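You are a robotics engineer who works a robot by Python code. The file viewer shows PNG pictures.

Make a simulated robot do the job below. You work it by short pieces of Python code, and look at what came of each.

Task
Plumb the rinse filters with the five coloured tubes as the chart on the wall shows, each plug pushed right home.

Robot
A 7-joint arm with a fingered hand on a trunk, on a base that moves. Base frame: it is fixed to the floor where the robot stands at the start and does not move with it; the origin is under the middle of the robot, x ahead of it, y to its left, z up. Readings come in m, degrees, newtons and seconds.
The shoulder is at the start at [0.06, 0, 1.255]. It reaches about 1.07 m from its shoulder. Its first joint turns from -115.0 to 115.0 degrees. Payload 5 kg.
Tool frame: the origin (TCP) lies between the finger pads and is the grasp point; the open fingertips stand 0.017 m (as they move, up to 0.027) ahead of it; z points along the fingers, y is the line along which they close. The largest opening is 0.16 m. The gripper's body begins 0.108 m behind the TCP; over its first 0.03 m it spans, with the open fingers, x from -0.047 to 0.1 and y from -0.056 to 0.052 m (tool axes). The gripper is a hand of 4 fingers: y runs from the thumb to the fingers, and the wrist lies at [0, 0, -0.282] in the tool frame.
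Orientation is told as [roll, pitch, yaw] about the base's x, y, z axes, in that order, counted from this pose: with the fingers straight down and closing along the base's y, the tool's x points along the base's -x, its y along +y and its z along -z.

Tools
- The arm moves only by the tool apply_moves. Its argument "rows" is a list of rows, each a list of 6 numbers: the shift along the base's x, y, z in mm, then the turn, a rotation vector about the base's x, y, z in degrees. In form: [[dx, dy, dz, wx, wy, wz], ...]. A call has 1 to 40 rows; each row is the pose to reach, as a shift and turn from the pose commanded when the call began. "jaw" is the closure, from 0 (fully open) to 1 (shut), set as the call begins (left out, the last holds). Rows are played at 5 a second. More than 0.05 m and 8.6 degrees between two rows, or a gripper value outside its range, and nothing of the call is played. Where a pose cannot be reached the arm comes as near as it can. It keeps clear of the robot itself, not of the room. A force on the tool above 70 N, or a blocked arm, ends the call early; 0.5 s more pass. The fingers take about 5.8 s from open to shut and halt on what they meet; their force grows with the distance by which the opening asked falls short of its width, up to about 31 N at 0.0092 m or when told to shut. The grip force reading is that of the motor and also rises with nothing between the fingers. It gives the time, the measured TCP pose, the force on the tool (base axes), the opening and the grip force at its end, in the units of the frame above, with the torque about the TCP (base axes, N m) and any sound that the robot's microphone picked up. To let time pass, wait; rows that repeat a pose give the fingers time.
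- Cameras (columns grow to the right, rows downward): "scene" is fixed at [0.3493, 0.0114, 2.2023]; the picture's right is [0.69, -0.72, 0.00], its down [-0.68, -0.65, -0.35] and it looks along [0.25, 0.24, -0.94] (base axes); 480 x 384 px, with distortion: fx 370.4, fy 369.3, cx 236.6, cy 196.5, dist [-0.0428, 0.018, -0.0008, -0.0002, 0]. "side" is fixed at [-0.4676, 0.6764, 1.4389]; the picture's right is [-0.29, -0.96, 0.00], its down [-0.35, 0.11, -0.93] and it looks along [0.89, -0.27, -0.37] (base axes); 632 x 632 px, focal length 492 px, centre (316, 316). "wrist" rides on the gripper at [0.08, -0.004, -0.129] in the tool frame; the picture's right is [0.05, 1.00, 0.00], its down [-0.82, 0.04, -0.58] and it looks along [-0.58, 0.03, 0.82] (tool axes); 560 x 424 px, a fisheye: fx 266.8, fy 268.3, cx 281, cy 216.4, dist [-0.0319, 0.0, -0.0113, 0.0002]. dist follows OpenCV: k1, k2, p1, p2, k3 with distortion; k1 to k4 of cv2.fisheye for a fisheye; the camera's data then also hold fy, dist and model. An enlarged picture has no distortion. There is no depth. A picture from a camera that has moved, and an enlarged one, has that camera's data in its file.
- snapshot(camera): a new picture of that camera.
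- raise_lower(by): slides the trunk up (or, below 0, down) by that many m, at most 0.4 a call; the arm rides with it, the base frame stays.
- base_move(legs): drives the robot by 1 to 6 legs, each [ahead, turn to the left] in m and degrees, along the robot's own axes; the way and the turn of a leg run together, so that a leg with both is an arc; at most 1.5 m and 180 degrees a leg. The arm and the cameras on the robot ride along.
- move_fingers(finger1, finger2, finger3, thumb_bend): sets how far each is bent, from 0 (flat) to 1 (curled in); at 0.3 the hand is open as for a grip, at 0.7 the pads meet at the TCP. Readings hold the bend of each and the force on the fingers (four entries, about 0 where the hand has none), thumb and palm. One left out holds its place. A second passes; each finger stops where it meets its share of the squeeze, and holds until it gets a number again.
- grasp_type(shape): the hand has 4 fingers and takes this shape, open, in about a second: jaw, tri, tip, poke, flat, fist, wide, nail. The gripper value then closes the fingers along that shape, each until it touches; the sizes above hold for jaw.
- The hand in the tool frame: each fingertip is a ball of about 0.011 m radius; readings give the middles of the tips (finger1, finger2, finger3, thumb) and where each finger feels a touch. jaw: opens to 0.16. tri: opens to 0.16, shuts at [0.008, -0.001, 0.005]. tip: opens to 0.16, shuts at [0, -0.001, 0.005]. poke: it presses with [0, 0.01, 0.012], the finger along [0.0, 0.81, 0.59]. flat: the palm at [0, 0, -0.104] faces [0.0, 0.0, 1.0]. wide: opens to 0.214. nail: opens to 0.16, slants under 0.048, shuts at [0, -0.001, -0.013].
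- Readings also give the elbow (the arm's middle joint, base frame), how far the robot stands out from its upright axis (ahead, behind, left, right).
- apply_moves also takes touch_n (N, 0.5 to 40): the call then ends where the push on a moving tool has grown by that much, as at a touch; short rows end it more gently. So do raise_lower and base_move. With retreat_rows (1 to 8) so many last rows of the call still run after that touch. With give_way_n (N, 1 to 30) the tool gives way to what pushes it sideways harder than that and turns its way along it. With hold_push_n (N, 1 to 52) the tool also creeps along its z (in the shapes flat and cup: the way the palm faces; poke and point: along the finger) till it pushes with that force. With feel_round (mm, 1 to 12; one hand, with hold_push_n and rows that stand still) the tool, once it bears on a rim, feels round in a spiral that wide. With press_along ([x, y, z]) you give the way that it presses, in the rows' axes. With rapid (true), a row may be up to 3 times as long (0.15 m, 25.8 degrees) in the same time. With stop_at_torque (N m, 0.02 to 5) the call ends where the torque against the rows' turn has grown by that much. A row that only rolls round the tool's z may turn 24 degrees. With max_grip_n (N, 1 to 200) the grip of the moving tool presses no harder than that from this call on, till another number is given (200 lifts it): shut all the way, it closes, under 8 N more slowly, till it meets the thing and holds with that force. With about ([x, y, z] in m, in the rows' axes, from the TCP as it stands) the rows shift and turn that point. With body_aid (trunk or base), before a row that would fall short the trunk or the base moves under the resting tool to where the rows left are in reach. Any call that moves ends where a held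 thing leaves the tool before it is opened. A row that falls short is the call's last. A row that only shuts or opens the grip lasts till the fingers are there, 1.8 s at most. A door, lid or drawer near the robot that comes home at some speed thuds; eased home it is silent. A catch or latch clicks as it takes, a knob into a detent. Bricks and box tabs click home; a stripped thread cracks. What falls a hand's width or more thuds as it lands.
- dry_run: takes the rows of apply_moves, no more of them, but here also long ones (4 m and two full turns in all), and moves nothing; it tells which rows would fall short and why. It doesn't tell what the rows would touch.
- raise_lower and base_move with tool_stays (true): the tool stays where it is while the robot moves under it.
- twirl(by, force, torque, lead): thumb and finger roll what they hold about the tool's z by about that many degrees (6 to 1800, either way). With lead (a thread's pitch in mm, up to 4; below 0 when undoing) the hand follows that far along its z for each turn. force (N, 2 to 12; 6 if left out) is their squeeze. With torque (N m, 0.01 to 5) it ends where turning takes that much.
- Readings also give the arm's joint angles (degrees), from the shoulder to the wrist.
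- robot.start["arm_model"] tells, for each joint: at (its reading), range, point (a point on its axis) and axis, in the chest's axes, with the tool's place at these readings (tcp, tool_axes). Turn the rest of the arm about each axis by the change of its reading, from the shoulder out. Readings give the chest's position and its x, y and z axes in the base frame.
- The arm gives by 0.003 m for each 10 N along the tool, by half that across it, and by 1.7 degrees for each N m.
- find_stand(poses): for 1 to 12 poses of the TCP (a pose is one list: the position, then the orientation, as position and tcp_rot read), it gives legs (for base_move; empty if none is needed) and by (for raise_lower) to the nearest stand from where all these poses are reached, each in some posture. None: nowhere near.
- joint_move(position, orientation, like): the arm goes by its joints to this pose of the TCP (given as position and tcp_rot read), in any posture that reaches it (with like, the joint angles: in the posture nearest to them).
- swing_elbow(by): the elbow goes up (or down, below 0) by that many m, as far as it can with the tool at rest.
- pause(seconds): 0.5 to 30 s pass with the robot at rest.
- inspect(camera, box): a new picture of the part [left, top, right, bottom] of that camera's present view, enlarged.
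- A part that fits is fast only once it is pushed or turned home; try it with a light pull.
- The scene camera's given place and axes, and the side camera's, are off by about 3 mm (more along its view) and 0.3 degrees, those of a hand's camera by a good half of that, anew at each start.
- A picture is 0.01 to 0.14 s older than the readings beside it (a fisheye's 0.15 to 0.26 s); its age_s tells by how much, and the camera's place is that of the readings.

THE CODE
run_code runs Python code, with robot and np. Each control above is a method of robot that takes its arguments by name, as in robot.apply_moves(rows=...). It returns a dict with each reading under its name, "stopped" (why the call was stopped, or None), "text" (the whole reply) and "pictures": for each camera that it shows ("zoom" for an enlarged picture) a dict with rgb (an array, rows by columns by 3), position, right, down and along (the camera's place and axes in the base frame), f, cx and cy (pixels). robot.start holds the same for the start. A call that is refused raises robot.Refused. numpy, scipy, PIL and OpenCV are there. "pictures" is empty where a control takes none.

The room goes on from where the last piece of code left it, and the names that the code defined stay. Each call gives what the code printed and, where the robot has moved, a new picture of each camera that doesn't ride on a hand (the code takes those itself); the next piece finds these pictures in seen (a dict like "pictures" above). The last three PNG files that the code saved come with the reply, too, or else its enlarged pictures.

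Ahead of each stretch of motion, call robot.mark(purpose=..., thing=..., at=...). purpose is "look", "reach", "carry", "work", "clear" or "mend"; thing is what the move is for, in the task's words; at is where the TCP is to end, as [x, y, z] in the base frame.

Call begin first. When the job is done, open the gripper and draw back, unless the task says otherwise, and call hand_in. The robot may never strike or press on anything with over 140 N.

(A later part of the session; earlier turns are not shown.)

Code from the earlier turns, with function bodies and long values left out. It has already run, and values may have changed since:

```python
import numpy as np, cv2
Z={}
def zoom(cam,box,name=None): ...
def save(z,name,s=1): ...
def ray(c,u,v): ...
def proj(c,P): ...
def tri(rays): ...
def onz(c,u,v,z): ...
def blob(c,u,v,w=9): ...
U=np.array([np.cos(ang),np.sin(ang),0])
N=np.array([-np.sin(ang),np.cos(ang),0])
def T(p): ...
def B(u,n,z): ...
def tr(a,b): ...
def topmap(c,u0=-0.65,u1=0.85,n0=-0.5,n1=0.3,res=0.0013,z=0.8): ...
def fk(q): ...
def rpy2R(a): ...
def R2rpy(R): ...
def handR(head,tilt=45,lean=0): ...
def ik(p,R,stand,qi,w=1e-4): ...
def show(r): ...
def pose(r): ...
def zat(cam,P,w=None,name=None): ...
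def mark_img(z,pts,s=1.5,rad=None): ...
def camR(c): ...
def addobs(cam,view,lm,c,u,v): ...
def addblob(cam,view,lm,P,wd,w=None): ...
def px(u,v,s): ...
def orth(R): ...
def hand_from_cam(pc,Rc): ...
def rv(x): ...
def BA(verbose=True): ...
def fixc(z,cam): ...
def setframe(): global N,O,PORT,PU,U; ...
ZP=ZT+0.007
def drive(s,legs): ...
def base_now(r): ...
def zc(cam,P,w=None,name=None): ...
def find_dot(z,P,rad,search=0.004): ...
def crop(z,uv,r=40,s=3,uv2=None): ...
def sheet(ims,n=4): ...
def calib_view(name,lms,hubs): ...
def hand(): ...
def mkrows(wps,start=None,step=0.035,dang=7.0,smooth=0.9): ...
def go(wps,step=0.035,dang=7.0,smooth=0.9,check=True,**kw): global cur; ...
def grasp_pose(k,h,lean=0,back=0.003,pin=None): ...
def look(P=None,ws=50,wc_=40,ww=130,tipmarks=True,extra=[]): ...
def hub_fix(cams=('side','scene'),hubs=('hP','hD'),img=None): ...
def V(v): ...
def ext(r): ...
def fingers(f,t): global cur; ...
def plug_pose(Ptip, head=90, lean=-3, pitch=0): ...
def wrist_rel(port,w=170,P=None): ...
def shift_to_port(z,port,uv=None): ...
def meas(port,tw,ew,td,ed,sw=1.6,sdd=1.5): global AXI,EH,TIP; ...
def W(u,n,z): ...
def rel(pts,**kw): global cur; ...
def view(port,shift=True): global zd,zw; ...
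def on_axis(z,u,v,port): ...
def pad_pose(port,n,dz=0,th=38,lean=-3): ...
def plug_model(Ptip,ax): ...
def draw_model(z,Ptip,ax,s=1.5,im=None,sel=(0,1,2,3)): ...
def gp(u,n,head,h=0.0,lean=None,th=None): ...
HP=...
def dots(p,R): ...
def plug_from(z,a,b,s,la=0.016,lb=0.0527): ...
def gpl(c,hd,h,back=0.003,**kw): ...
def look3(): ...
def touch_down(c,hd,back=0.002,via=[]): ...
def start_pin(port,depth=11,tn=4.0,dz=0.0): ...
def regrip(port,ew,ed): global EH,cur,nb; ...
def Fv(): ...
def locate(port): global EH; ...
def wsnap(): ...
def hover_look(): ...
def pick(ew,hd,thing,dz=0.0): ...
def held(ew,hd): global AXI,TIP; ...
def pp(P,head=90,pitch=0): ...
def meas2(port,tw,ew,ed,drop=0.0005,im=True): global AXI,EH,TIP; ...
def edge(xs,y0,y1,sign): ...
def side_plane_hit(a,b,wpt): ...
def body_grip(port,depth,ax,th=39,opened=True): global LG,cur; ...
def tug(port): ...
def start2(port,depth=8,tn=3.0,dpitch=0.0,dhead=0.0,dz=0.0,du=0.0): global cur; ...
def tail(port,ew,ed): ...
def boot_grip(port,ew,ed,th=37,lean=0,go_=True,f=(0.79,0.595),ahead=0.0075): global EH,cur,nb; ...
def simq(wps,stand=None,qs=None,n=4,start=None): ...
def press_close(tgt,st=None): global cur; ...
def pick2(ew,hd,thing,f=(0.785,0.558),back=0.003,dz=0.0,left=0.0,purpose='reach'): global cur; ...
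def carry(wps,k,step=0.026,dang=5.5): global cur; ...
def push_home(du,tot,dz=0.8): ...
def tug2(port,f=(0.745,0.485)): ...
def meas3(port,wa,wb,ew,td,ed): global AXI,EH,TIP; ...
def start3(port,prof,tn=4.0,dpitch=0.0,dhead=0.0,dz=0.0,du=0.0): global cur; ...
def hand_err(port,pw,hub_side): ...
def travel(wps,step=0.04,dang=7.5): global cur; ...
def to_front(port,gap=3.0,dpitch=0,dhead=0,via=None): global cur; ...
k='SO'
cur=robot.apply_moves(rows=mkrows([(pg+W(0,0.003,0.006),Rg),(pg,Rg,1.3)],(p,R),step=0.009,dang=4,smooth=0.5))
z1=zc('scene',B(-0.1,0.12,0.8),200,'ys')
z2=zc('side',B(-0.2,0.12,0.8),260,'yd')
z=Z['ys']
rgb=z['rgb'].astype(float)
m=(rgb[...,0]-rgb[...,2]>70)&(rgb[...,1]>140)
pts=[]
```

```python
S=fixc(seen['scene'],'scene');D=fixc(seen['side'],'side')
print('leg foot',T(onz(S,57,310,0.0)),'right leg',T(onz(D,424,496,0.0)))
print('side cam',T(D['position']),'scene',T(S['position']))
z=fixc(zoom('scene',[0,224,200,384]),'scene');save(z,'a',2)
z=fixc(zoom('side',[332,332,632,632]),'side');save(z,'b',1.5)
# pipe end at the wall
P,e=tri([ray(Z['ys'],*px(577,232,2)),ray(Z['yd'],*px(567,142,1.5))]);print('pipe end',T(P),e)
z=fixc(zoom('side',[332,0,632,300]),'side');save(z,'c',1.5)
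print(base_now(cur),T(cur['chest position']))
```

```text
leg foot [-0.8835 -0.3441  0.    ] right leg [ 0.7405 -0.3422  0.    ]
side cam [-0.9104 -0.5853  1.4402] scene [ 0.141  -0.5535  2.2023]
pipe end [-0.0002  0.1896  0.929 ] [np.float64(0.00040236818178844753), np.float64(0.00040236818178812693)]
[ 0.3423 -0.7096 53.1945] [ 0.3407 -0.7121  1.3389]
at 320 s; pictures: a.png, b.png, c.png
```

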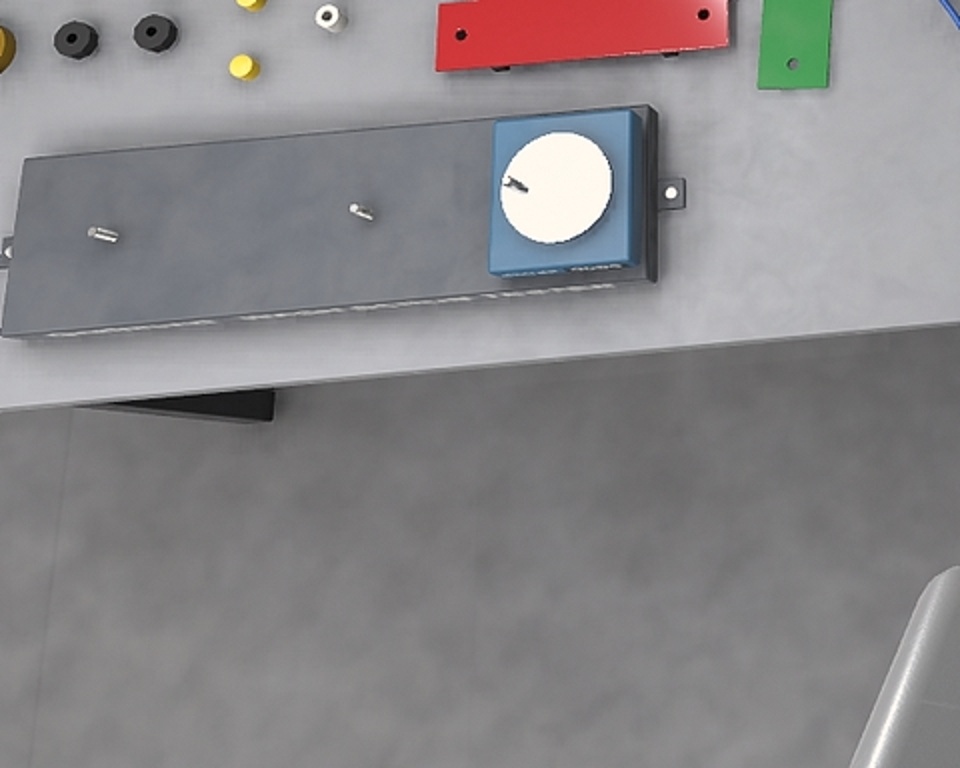

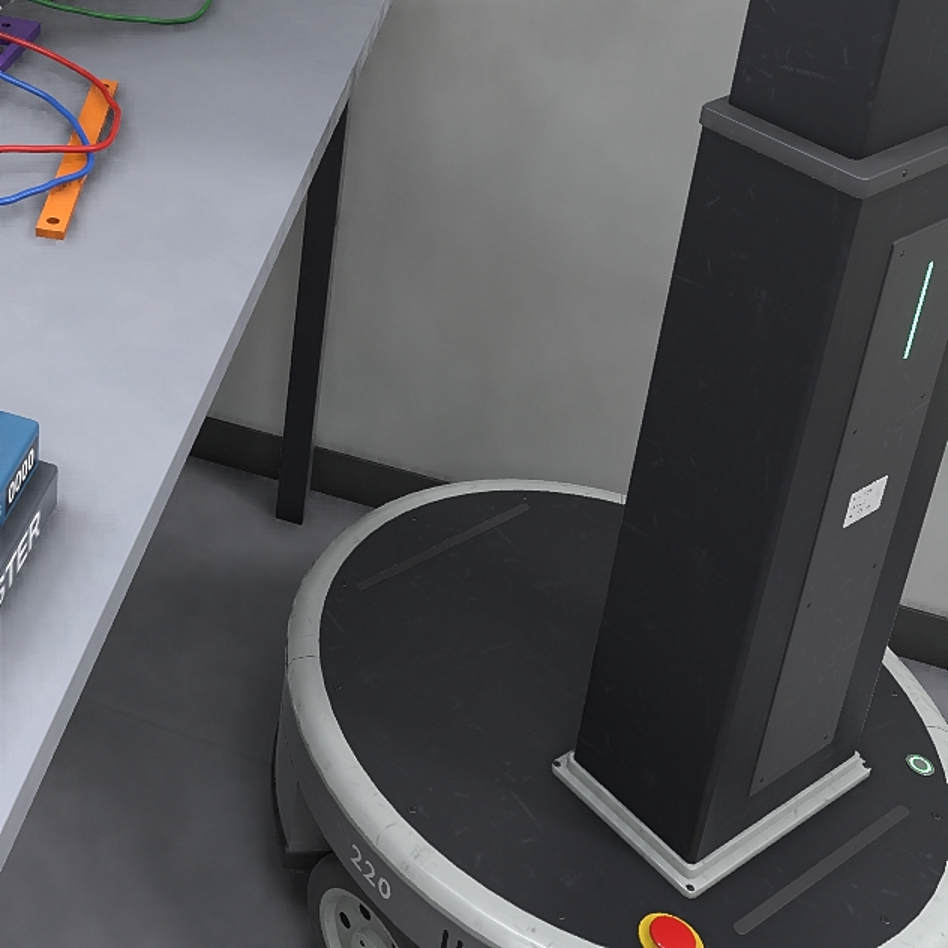

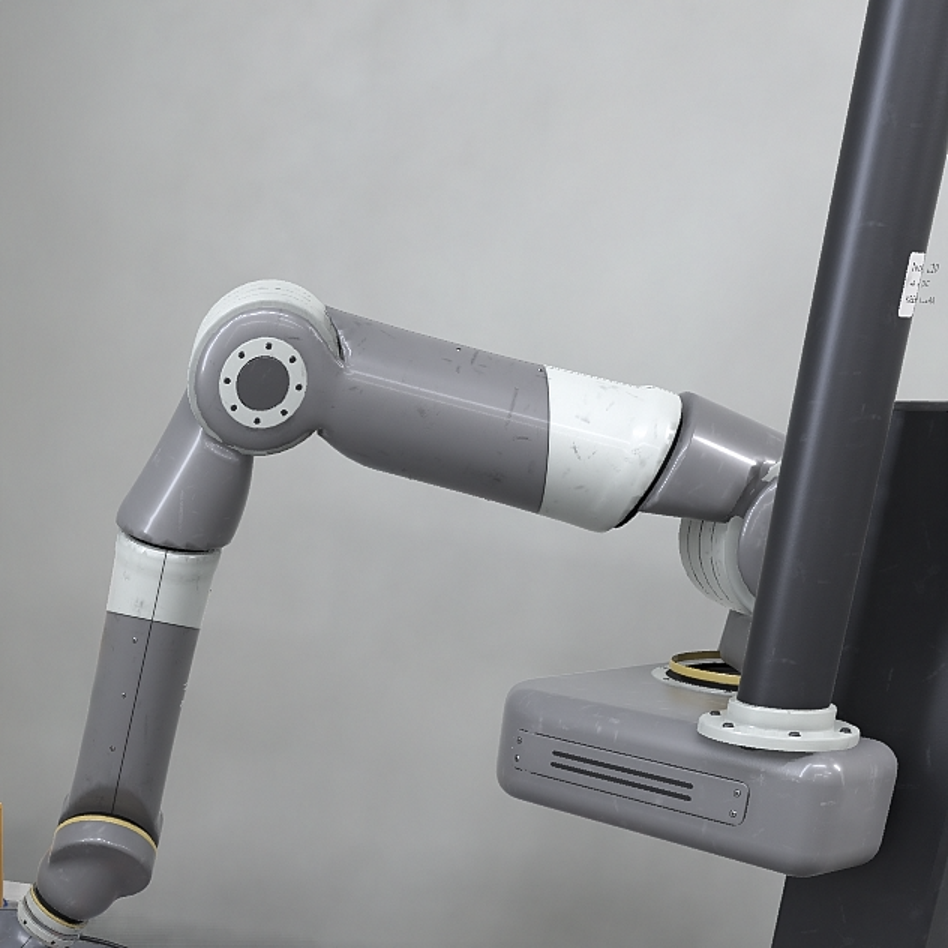

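```python
b0=base_now(cur)
for legs in [[[0,113],[0.55,0]],[[0.06,116],[0.52,0]],[[0.1,118],[0.5,0]]]:
    print(legs,drive(b0,legs)[-1])
st1=(-0.2,-0.575,166,1.34)
F2=np.array([0,0.011,0.006])
def rake(u,n,h,head=97,th=42):
    R=handR(head,th,0);return B(u,n,0.8+h)-R@F2,R
p,R=hand()
print('up');qa=simq([(p+W(0.0,-0.02,0.05),R),(B(0.22,-0.13,0.97),handR(95,30,0))])
print('turned');qb=simq([(B(0.22,-0.13,0.97),handR(95,30,0))],stand=(b0[0],b0[1],166,1.34),qs=qa+np.array([113,0,0,0,0,0,0]),start=(B(0.22,-0.13,0.97),handR(95,30,0)))
s0=(B(0.22-0.54,-0.13+0.135,0.97),handR(95,30,0))
print('rake');qc=simq([rake(-0.39,0.17,0.06),rake(-0.39,0.19,0.015),rake(-0.385,0.15,0.015),gp(-0.385,0.11,60,0.05,th=25),gp(-0.385,0.135,15,0.03,th=0),gp(-0.385,0.135,15,0.0,th=0),gp(-0.33,0.03,15,0.3,th=0),gp(-0.25,-0.04,10,0.62,th=0)],stand=st1,qs=qb,start=s0,n=6)
st2=(0.342,-0.71,120,1.34)
s1=gp(0.62,-0.28,-35,0.62,th=0)
print('lay');qd=simq([s1,gp(0.5,-0.3,-10,0.45,th=0),gp(0.3,-0.31,0,0.3,th=0),gp(0.1,-0.31,0,0.1,th=0),gp(0.04,-0.31,0,0.0,th=0),gp(0.3,-0.31,0,0.06,th=20),gp(0.62,-0.31,0,0.0),gp(0.6,-0.2,45,0.04),gp(0.543,-0.04,90,0.03),gp(0.35,-0.2,140,0.08),gp(0.13,-0.31,190,0.0),gp(0.13,-0.2,140,0.03),gp(0.158,-0.04,90,0.03)],stand=st2,qs=qc,start=s1,n=6)
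```

```text
[[0, 113], [0.55, 0]] [ -0.1918  -0.5784 166.1945]
[[0.06, 116], [0.52, 0]] [ -0.1866  -0.5653 169.1945]
[[0.1, 118], [0.5, 0]] [ -0.1832  -0.556  171.1945]
up
[-45.  59.  -0. 111.  19. -27.  93.] 0.0
[-57.  44.  -0. 124.  30. -22.  86.] 0.0
turned
[ 69.  45.   0. 122.   9. -19.  93.] 0.0
rake
[ 63.  71.  -0.  89.  16. -25.  91.] 0.0
[ 64.  78.  -0.  80.  16. -23.  90.] 0.0
[ 63.  76.   0.  88.  16. -30.  94.] 0.0
[ 60.  67.   0.  87. 115. -21.  28.] 0.0
[ 76.  79.  20.  61. 164. -49.  23.] 0.0
[ 76.  83.  19.  57. 164. -48.  22.] 0.0
[ 97.  41.  37.  99. 164. -57.  30.] 0.0
[ 112.   67.  114.   76.  164. -152.   99.] 0.1136
lay
[ 112.   70.  119.   91.  164. -147.  111.] 0.1004
[ 112.   88.  118.  123.  164. -147.  114.] 0.0481
[ 80.  14.  55. 143. 164. -34.  34.] 0.0
[ -4.  46.  -0. 128. 164.  -4.  52.] 0.0
[-12.  63.  -1. 115. 162.  -1.  60.] 0.0
[ 11.  55.  -0. 131.  92. -23. 120.] 0.0
[ 54.  71.  -0. 119.  65. -48. 119.] 0.0
[ 61.  64.   0. 120.  23. -47. 107.] 0.0
[ 60.  70.   0.  94. -44. -28. 121.] 0.0
[ 56.  59.  -0. 118. -73. -41. 110.] 0.0
[ 26.  71.   0. 111. -86. -42. 101.] 0.0
[ 24.  66.   0. 119. -31. -46. 100.] 0.0
[ 14.  68.  -0. 104.  24. -32.  98.] 0.0
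at 320 s; pictures: none, as the robot has not moved
```

```python
p,R=hand()
tgt=(B(0.21,-0.11,0.95),handR(95,38,0))
robot.mark(purpose='clear',thing='red tube plug in SEDIMENT OUT',at=tgt[0].tolist())
rows=mkrows([(p+W(0.004,-0.008,0.036),R,2.2),(p+W(-0.02,-0.035,0.085),handR(91,35,0)),tgt],None,0.04,7.5,0.7)
d=robot.dry_run(rows=rows)['text'];print(d[:200])
if d.startswith('every row'):
    cur=robot.apply_moves(rows=rows);show(cur);ext(cur)
    robot.mark(purpose='reach',thing='yellow tube',at=B(-0.325,0.02,0.95).tolist())
    cur=robot.base_move(legs=[[0,113]],tool_stays=True);show(cur);ext(cur);print(base_now(cur),cur['stands out'])
save(draw_model(zc('side',PORT[k]-0.012*N,26),PORT[k]+0.016*N,N,sel=(1,2,3)),'a')
```

```text
every row is in reach
fingertips at the last pose, as now bent (base frame): [[0.669, 0.311, 1.01], [0.694, 0.302, 0.951], [0.64, 0.272, 0.974], [0.658, 0.321, 0.958]]
t 322.2 stopped None pos [ 0.2095 -0.1094  0.9505] rot [-0.3, 37.9, -126.2] F [ 0.4481 -0.6702 -0.2   ] q [-74.3, 51.8, -16.9, 122.7, 13.5, -32.6, 119.3]
   bend [1.0, 0.75, 1.0, 0.42] ff [0.1, 0.0, 0.1, 0.1, 0.1, 0.1] w 0.0393 tips [[0.0299, -0.0251, -0.0523], [-0.0001, -0.0005, -0.0008], [-0.0309, -0.0261, -0.0526], [-0.0006, -0.0397, -0.0101]]
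t 337.9 stopped None pos [ 0.2521 -0.1024  0.9498] rot [-0.4, 37.8, -129.7] F [-0.544   0.3226  0.3   ] q [34.7, 59.8, -36.5, 121.3, -15.9, -42.3, 154.5]
   bend [1.0, 0.75, 1.0, 0.42] ff [0.0, 0.1, 0.1, 0.0, 0.0, 0.1] w 0.0393 tips [[0.0299, -0.0251, -0.0523], [-0.0001, -0.0005, -0.0008], [-0.0309, -0.0261, -0.0526], [-0.0006, -0.0397, -0.0101]]
[  0.3415  -0.7088 162.1945] [0.421, 0.302, 0.345, 0.583]
at 338 s; pictures: scene, side, a.png
```

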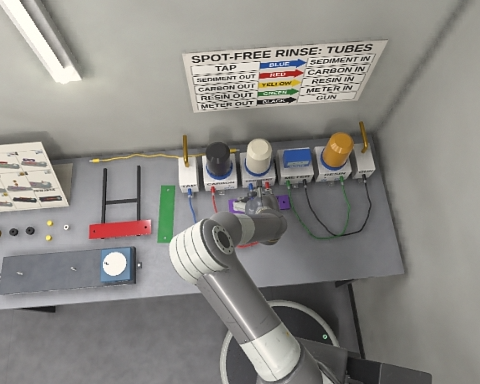

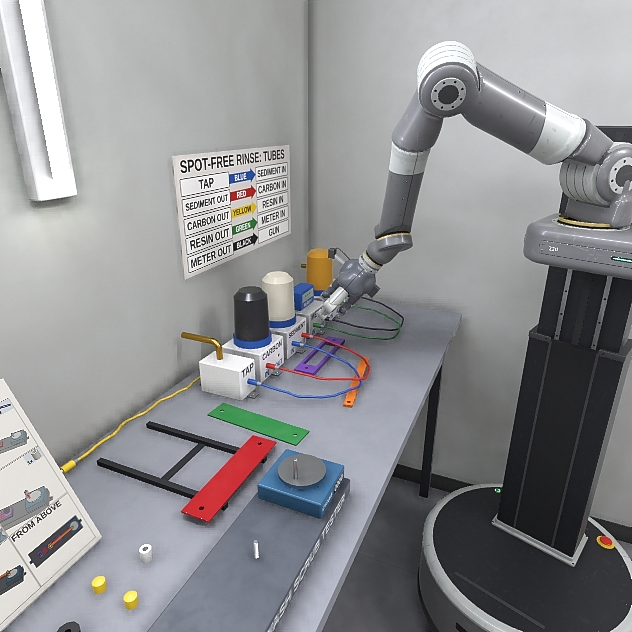

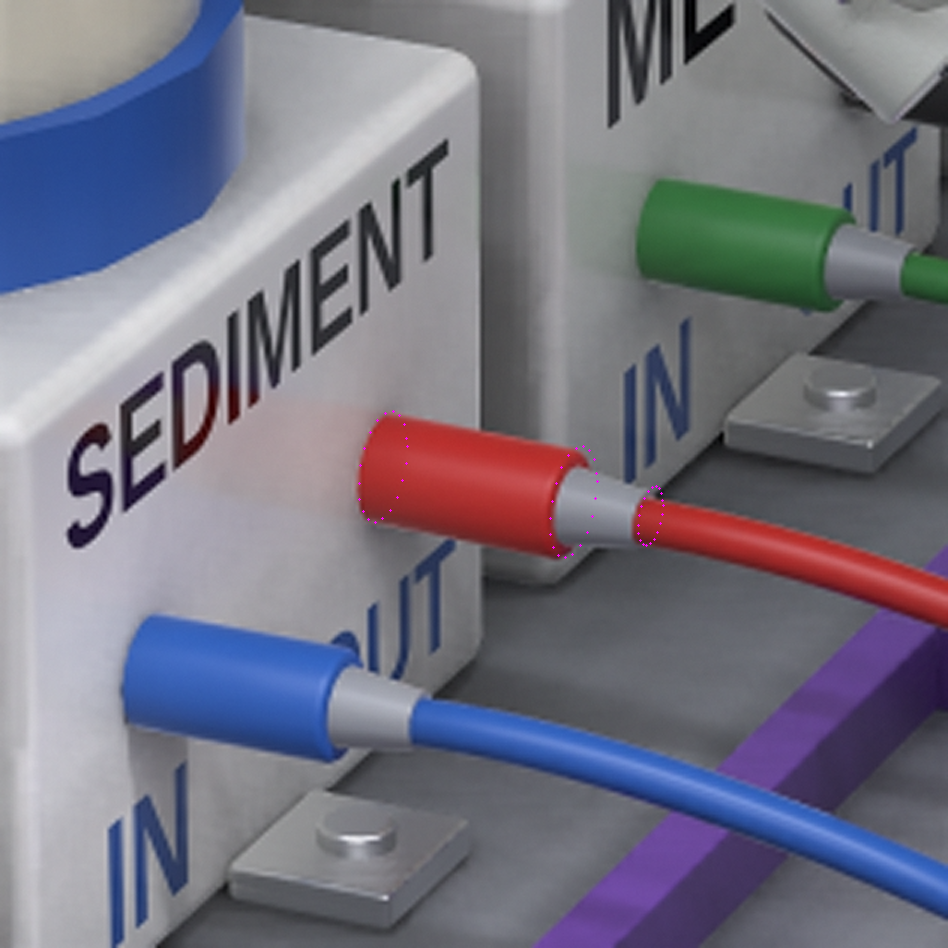

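```python
b0=base_now(cur);p,R=hand();tp=T(p)
def relb(b,P):
    a=np.radians(b[2]);d=np.array(P[:2])-b[:2];return np.array([d[0]*np.cos(a)+d[1]*np.sin(a),-d[0]*np.sin(a)+d[1]*np.cos(a)])
def absb(b,r):
    a=np.radians(b[2]);return np.array([b[0]+r[0]*np.cos(a)-r[1]*np.sin(a),b[1]+r[0]*np.sin(a)+r[1]*np.cos(a)])
r=relb(b0,tp)
for s in drive(b0,[[0.54,6]])[4::5]: print(s,absb(s,r))
S=fixc(seen['scene'],'scene');D=fixc(seen['side'],'side')
for pt in [(493,522),(573,566)]:
    print([relb(b0,T(onz(D,*pt,zz))) for zz in (0.25,0.3,0.35)])
for pt in [(533,332),(600,350)]:
    print([relb(b0,T(onz(D,*pt,zz))) for zz in (0.9,0.95,1.0)])
```

```text
[  0.29    -0.6926 162.7945] [ 0.195  -0.0865]
[  0.2383  -0.6769 163.3945] [ 0.137  -0.0719]
[  0.1865  -0.6617 163.9945] [ 0.0788 -0.0578]
[  0.1345  -0.6471 164.5945] [ 0.0205 -0.0443]
[  0.0824  -0.633  165.1945] [-0.0379 -0.0315]
[  0.0301  -0.6195 165.7945] [-0.0965 -0.0193]
[ -0.0223  -0.6065 166.3945] [-0.1552 -0.0077]
[ -0.0749  -0.5941 166.9945] [-0.214   0.0034]
[ -0.1276  -0.5822 167.5945] [-0.273   0.0137]
[ -0.1804  -0.5709 168.1945] [-0.332   0.0235]
[array([-0.052 , -0.1196]), array([ 0.0019, -0.1034]), array([ 0.0557, -0.0873])]
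[array([-0.0443,  0.1211]), array([0.0092, 0.1271]), array([0.0627, 0.1332])]
[array([-0.0893, -0.1136]), array([ 0.0328, -0.0785]), array([ 0.1549, -0.0435])]
[array([-0.0873,  0.0534]), array([0.0346, 0.073 ]), array([0.1565, 0.0926])]
at 338 s; pictures: none, as the robot has not moved
```

```python
cur=robot.base_move(legs=[[0.54,6]]);show(cur);ext(cur);print(base_now(cur),cur['stands out'])
hand();p,R=hand();print(T(p))
yl=B(-0.3902,0.1767,ZP)
save(zc('wrist',B(-0.37,0.17,0.8),200,'lw'),'a',1.6)
save(wsnap(),'b',1.6)
save(zc('scene',yl,40,'ls'),'c',2)
```

```text
t 341.1 stopped None pos [-0.3309  0.0224  0.9501] rot [-0.4, 37.9, -123.7] F [ 0.3827 -0.5946  0.3   ] q [34.7, 59.8, -36.5, 121.3, -15.8, -42.2, 154.5]
   bend [1.0, 0.75, 1.0, 0.42] ff [0.0, 0.0, 0.1, 0.0, 0.0, 0.0] w 0.0393 tips [[0.0299, -0.0251, -0.0523], [-0.0001, -0.0005, -0.0008], [-0.0309, -0.0261, -0.0526], [-0.0006, -0.0397, -0.0101]]
[ -0.1819  -0.574  168.1945] [0.421, 0.302, 0.345, 0.583]
[-0.3321  0.0218  0.9499]
at 341 s; pictures: scene, side, a.png, b.png, c.png
```

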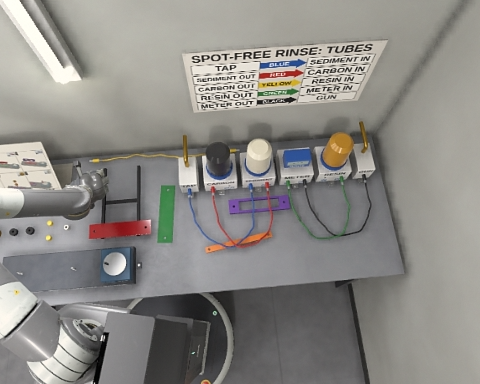

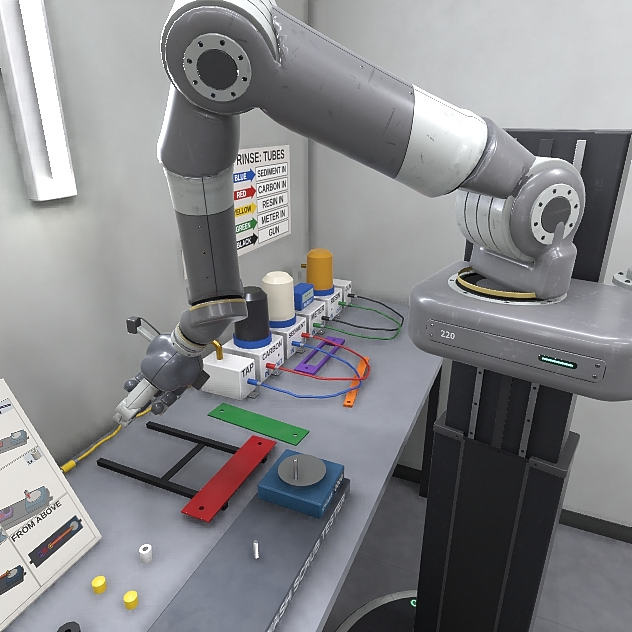

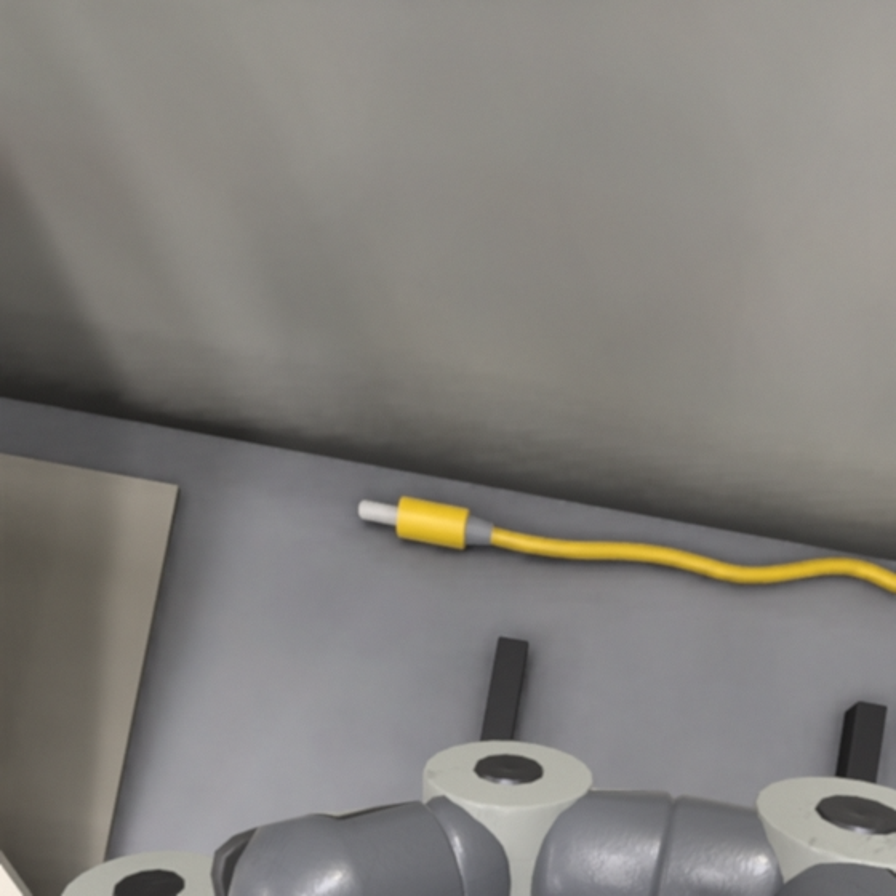

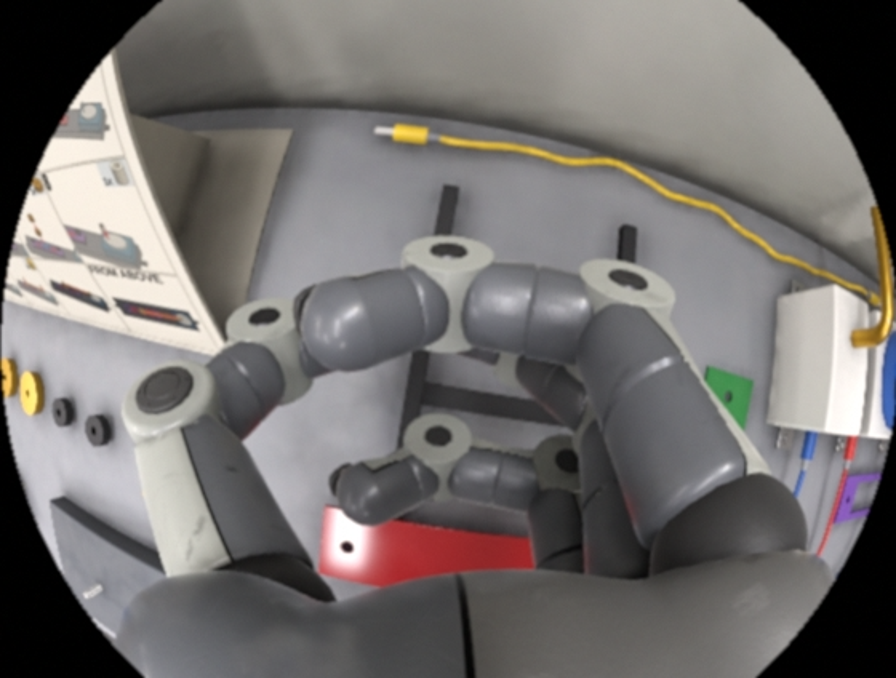

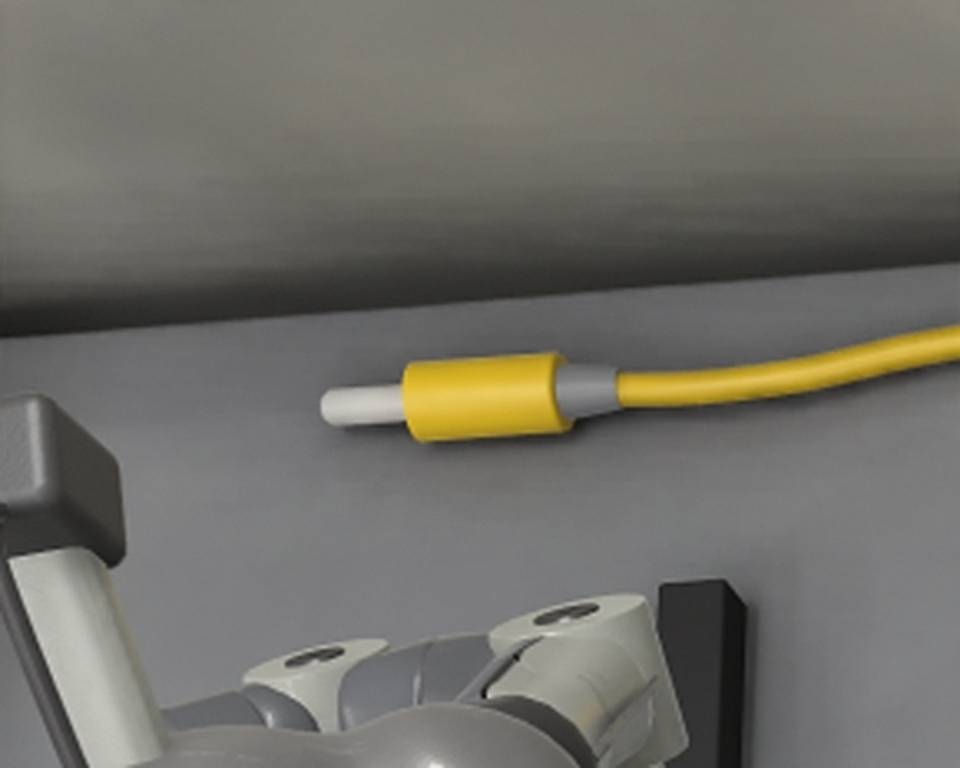

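```python
S=fixc(seen['scene'],'scene');D=fixc(seen['side'],'side')
c1,h1=plug_from(Z['lw'],(359,509),(491,535),1.6,0.0,0.0527)
c2,h2=plug_from(Z['ls'],(320,407),(618,388),2,0.0,0.0527)
o,d=ray(S,42,143);t=(B(-0.492,0,0.8)-o)@U/(d@U);print('poster top',T(o+t*d))
print('rail',T(onz(Z['lw'],*px(499,637,1.6),0.812)),T(onz(Z['lw'],*px(528,641,1.6),0.812)),'edge',T(onz(Z['lw'],*px(440,478,1.6),0.8)),'poster corner',T(onz(Z['lw'],*px(178,485,1.6),0.803)))
print('elbow',T(cur['elbow']))
P,e=tri([ray(S,183,53),ray(D,173,156)]);print('chart TL',T(P),e)
z=zc('scene',B(0.35,-0.2,0.8),230,'all');save(z,'a',2)
for nm,w in [('hover',rake(-0.392,0.186,0.04))]:
    print(nm,[T(w[0]+w[1]@h).round(3).tolist() for h in HP])
rows=mkrows([rake(-0.38,0.16,0.075),(*rake(-0.392,0.186,0.04),1.5)]);print(len(rows),robot.dry_run(rows=rows)['text'])
```

```text
centre [-0.3871  0.1762  0.8065] head 179.12425116123845 len err -0.0005269591338342289
centre [-0.3893  0.1766  0.8065] head 178.97728010149785 len err -0.0002035090065382189
poster top [-0.492   0.1344  1.0537]
rail [-0.3536  0.134   0.812 ] [-0.3425  0.1344  0.812 ] edge [-0.3885  0.1989  0.8   ] poster corner [-0.4881  0.1751  0.803 ]
elbow [-0.4656 -0.2959  1.5071]
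chart TL [0.0534 0.2077 1.3602] [np.float64(0.0007340628259394987), np.float64(0.0007340628259392358)]
hover [[-0.365, 0.176, 0.899], [-0.406, 0.178, 0.892], [-0.357, 0.141, 0.939], [-0.36, 0.132, 0.859], [-0.354, 0.154, 0.88], [-0.356, 0.132, 0.957], [-0.4, 0.159, 1.0], [-0.469, 0.133, 0.888], [-0.467, 0.162, 0.856]]
9 every row is in reach
fingertips at the last pose, as now bent (base frame): [[0.392, 0.927, 0.903], [0.42, 0.922, 0.845], [0.366, 0.89, 0.864], [0.383, 0.94, 0.852]]
at 341 s; pictures: scene, side, a.png
```

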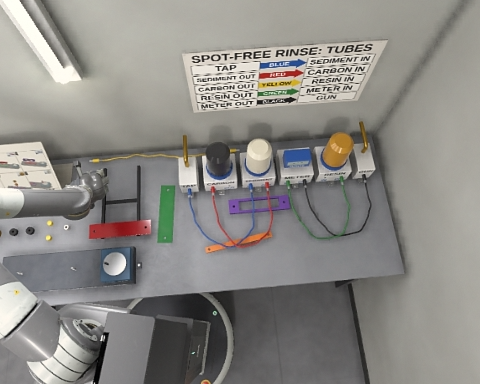

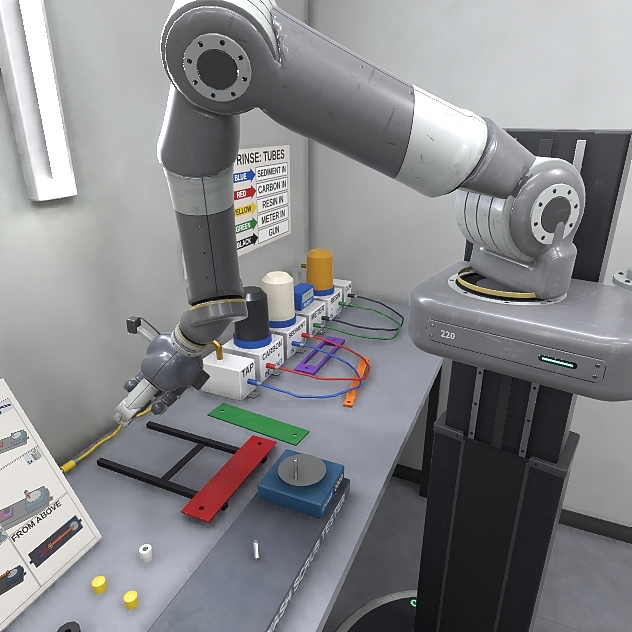

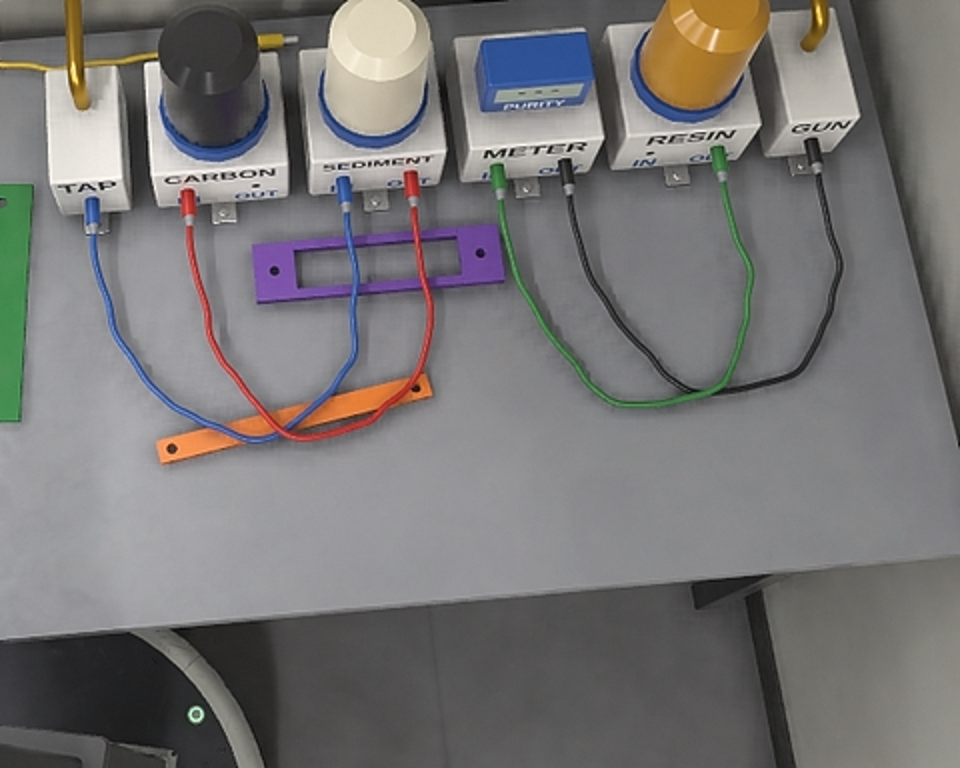

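```python
robot.mark(purpose='reach',thing='yellow tube plug',at=rake(-0.39,0.186,0.017)[0].tolist())
cur=robot.move_fingers(finger2=0.70);show(cur)
F2=np.array(cur['fingertips'][1]);print(F2)
travel([rake(-0.375,0.155,0.08),(*rake(-0.39,0.187,0.036),1.6)])
```

```text
t 342.0 stopped None pos [-0.3311  0.0224  0.95  ] rot [-0.4, 37.9, -123.7] F [-0.025   0.6398  0.5   ] q [34.7, 59.8, -36.5, 121.3, -15.9, -42.3, 154.5]
   bend [1.0, 0.7, 1.0, 0.42] ff [0.0, 0.0, 0.0, 0.0, 0.0, 0.0] w 0.0393 tips [[0.0299, -0.0251, -0.0523], [-0.0003, 0.0115, 0.0071], [-0.0309, -0.0261, -0.0526], [-0.0006, -0.0397, -0.0101]]
[-0.0003  0.0115  0.0071]
8 every row is in reach
fingertips at the last pose, as now bent (base frame): [[0.394, 0.926, 0.901], [0.433, 0.92, 0.837], [0.368, 0.889, 0.861], [0.385, 0.939, 0.849]]
t 344.1 stopped None pos [-0.3999  0.1804  0.8424] rot [0.1, 41.8, -123.9] F [0.0304 0.4232 0.3   ] q [45.0, 80.0, -26.8, 81.4, -13.4, -22.9, 146.8]
   bend [1.0, 0.7, 1.0, 0.42] ff [0.0, 0.0, 0.0, 0.0, 0.0, 0.0] w 0.0393 tips [[0.0299, -0.0251, -0.0523], [-0.0003, 0.0115, 0.0071], [-0.0309, -0.0261, -0.0526], [-0.0006, -0.0397, -0.0101]]
at 344 s; pictures: scene, side, a.png, b.png, c.png
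```

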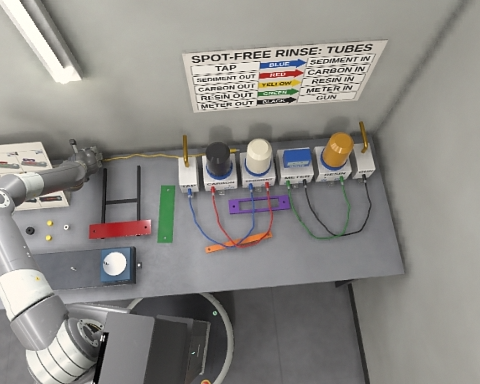

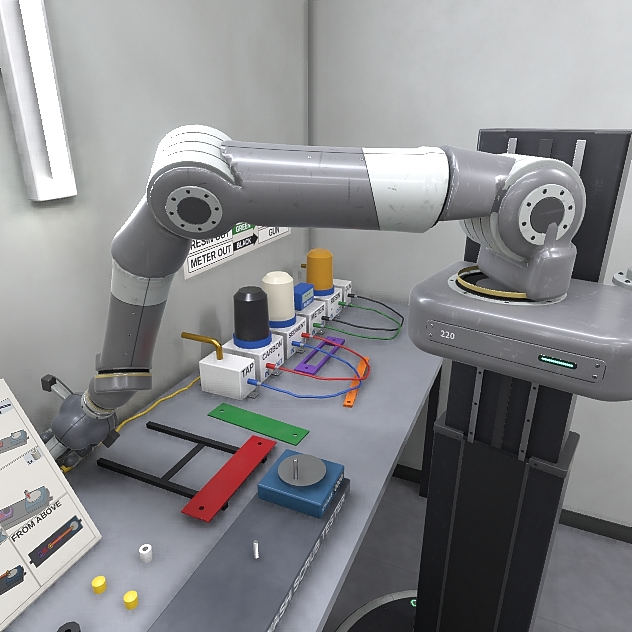

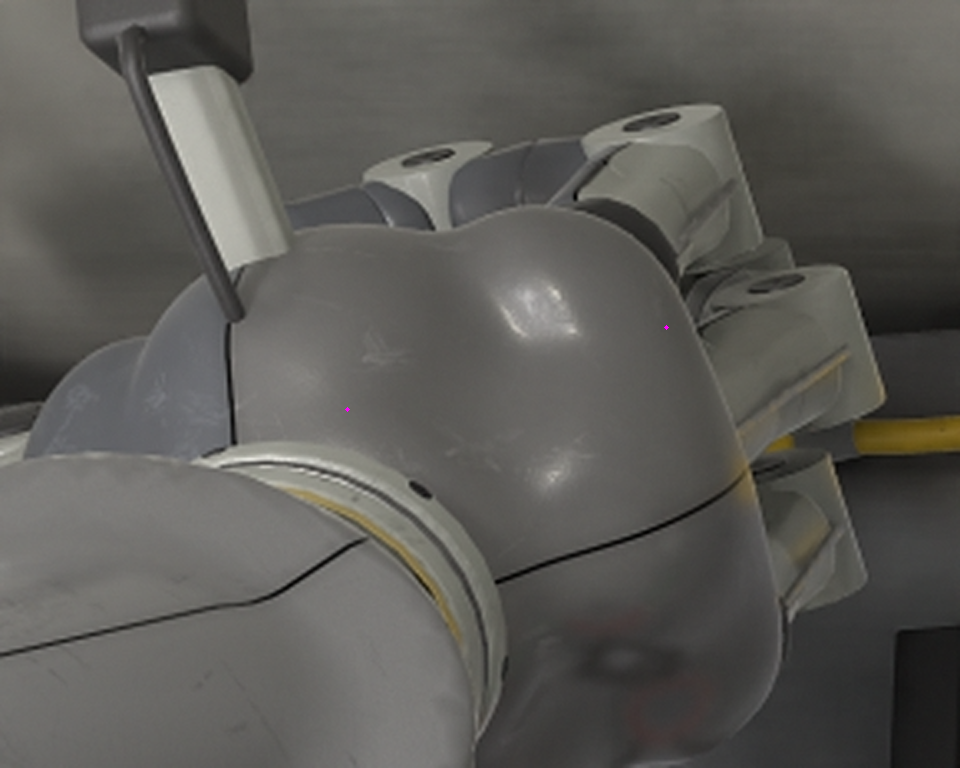

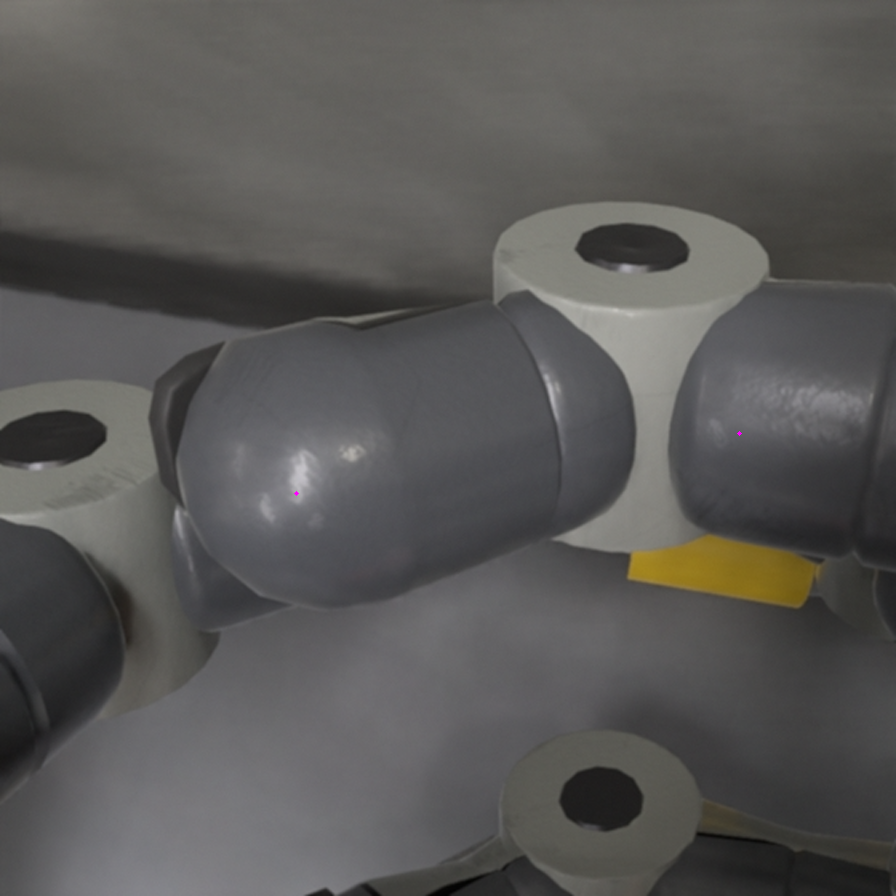

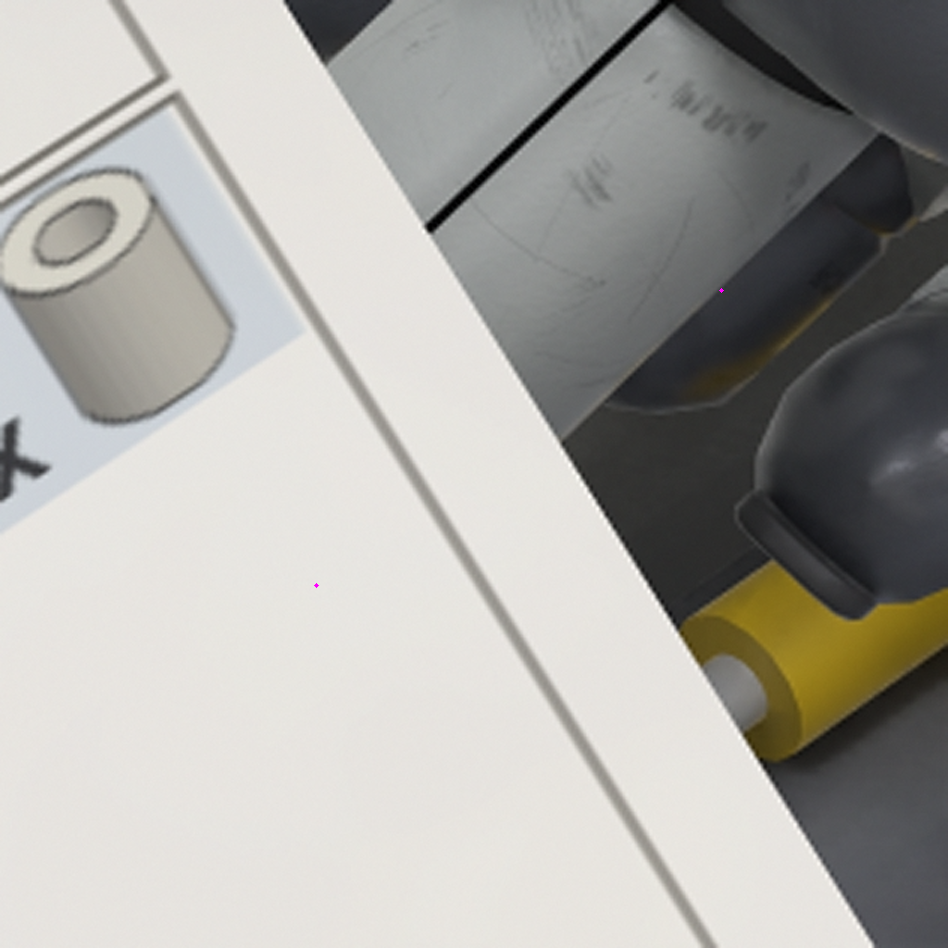

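```python
p,R=Z['lw']['H'];a=T(onz(Z['lw'],*px(628,578,1.6),ZP));b=T(onz(Z['lw'],*px(802,607,1.6),ZP));ball=T(p+R@F2)
cu=(a[0]+b[0])/2;cn=(a[1]+b[1])/2+0.007;print(a,b,'centre',cu,cn,'ball',ball)
if abs(cn-0.1765)<0.004:
    robot.mark(purpose='work',thing='yellow tube plug, drawn off the wall',at=rake(cu+0.002,0.147,0.016)[0].tolist())
    rows=mkrows([rake(cu-0.002,cn+0.0145,0.024),rake(cu-0.002,cn+0.0145,0.018),rake(cu-0.002,cn+0.008,0.0155),(*rake(cu+0.002,cn-0.0295,0.0155),0.8)],(p,R),step=0.005,smooth=0.5)
    cur=robot.apply_moves(rows=rows,touch_n=6);show(cur);ext(cur);hand();look3();p,R=hand();print(T(p+R@F2));save(wsnap(),'a',1.6)
```

```text
[-0.4001  0.1682  0.8065] [-0.3745  0.168   0.8065] centre -0.38727984558010253 0.17508591805083737 ball [-0.3898  0.1861  0.8341]
t 347.4 stopped None pos [-0.394   0.1408  0.8231] rot [-0.7, 41.9, -124.3] F [ 0.247   0.4785 -0.3   ] q [42.1, 80.7, -27.5, 88.1, -5.2, -30.2, 145.1]
   bend [1.0, 0.7, 1.0, 0.42] ff [0.1, 0.2, 0.1, 0.0, 0.1, 0.1] w 0.0393 tips [[0.0299, -0.0251, -0.0523], [0.0005, 0.0102, 0.007], [-0.0309, -0.0261, -0.0526], [-0.0006, -0.0397, -0.0101]]
   ['touch: [-, [-0.0097, 0.0105, 0.0062], -, -]']
[-0.3851  0.1463  0.8166]
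at 348 s; pictures: scene, side, b.png, c.png, a.png
```

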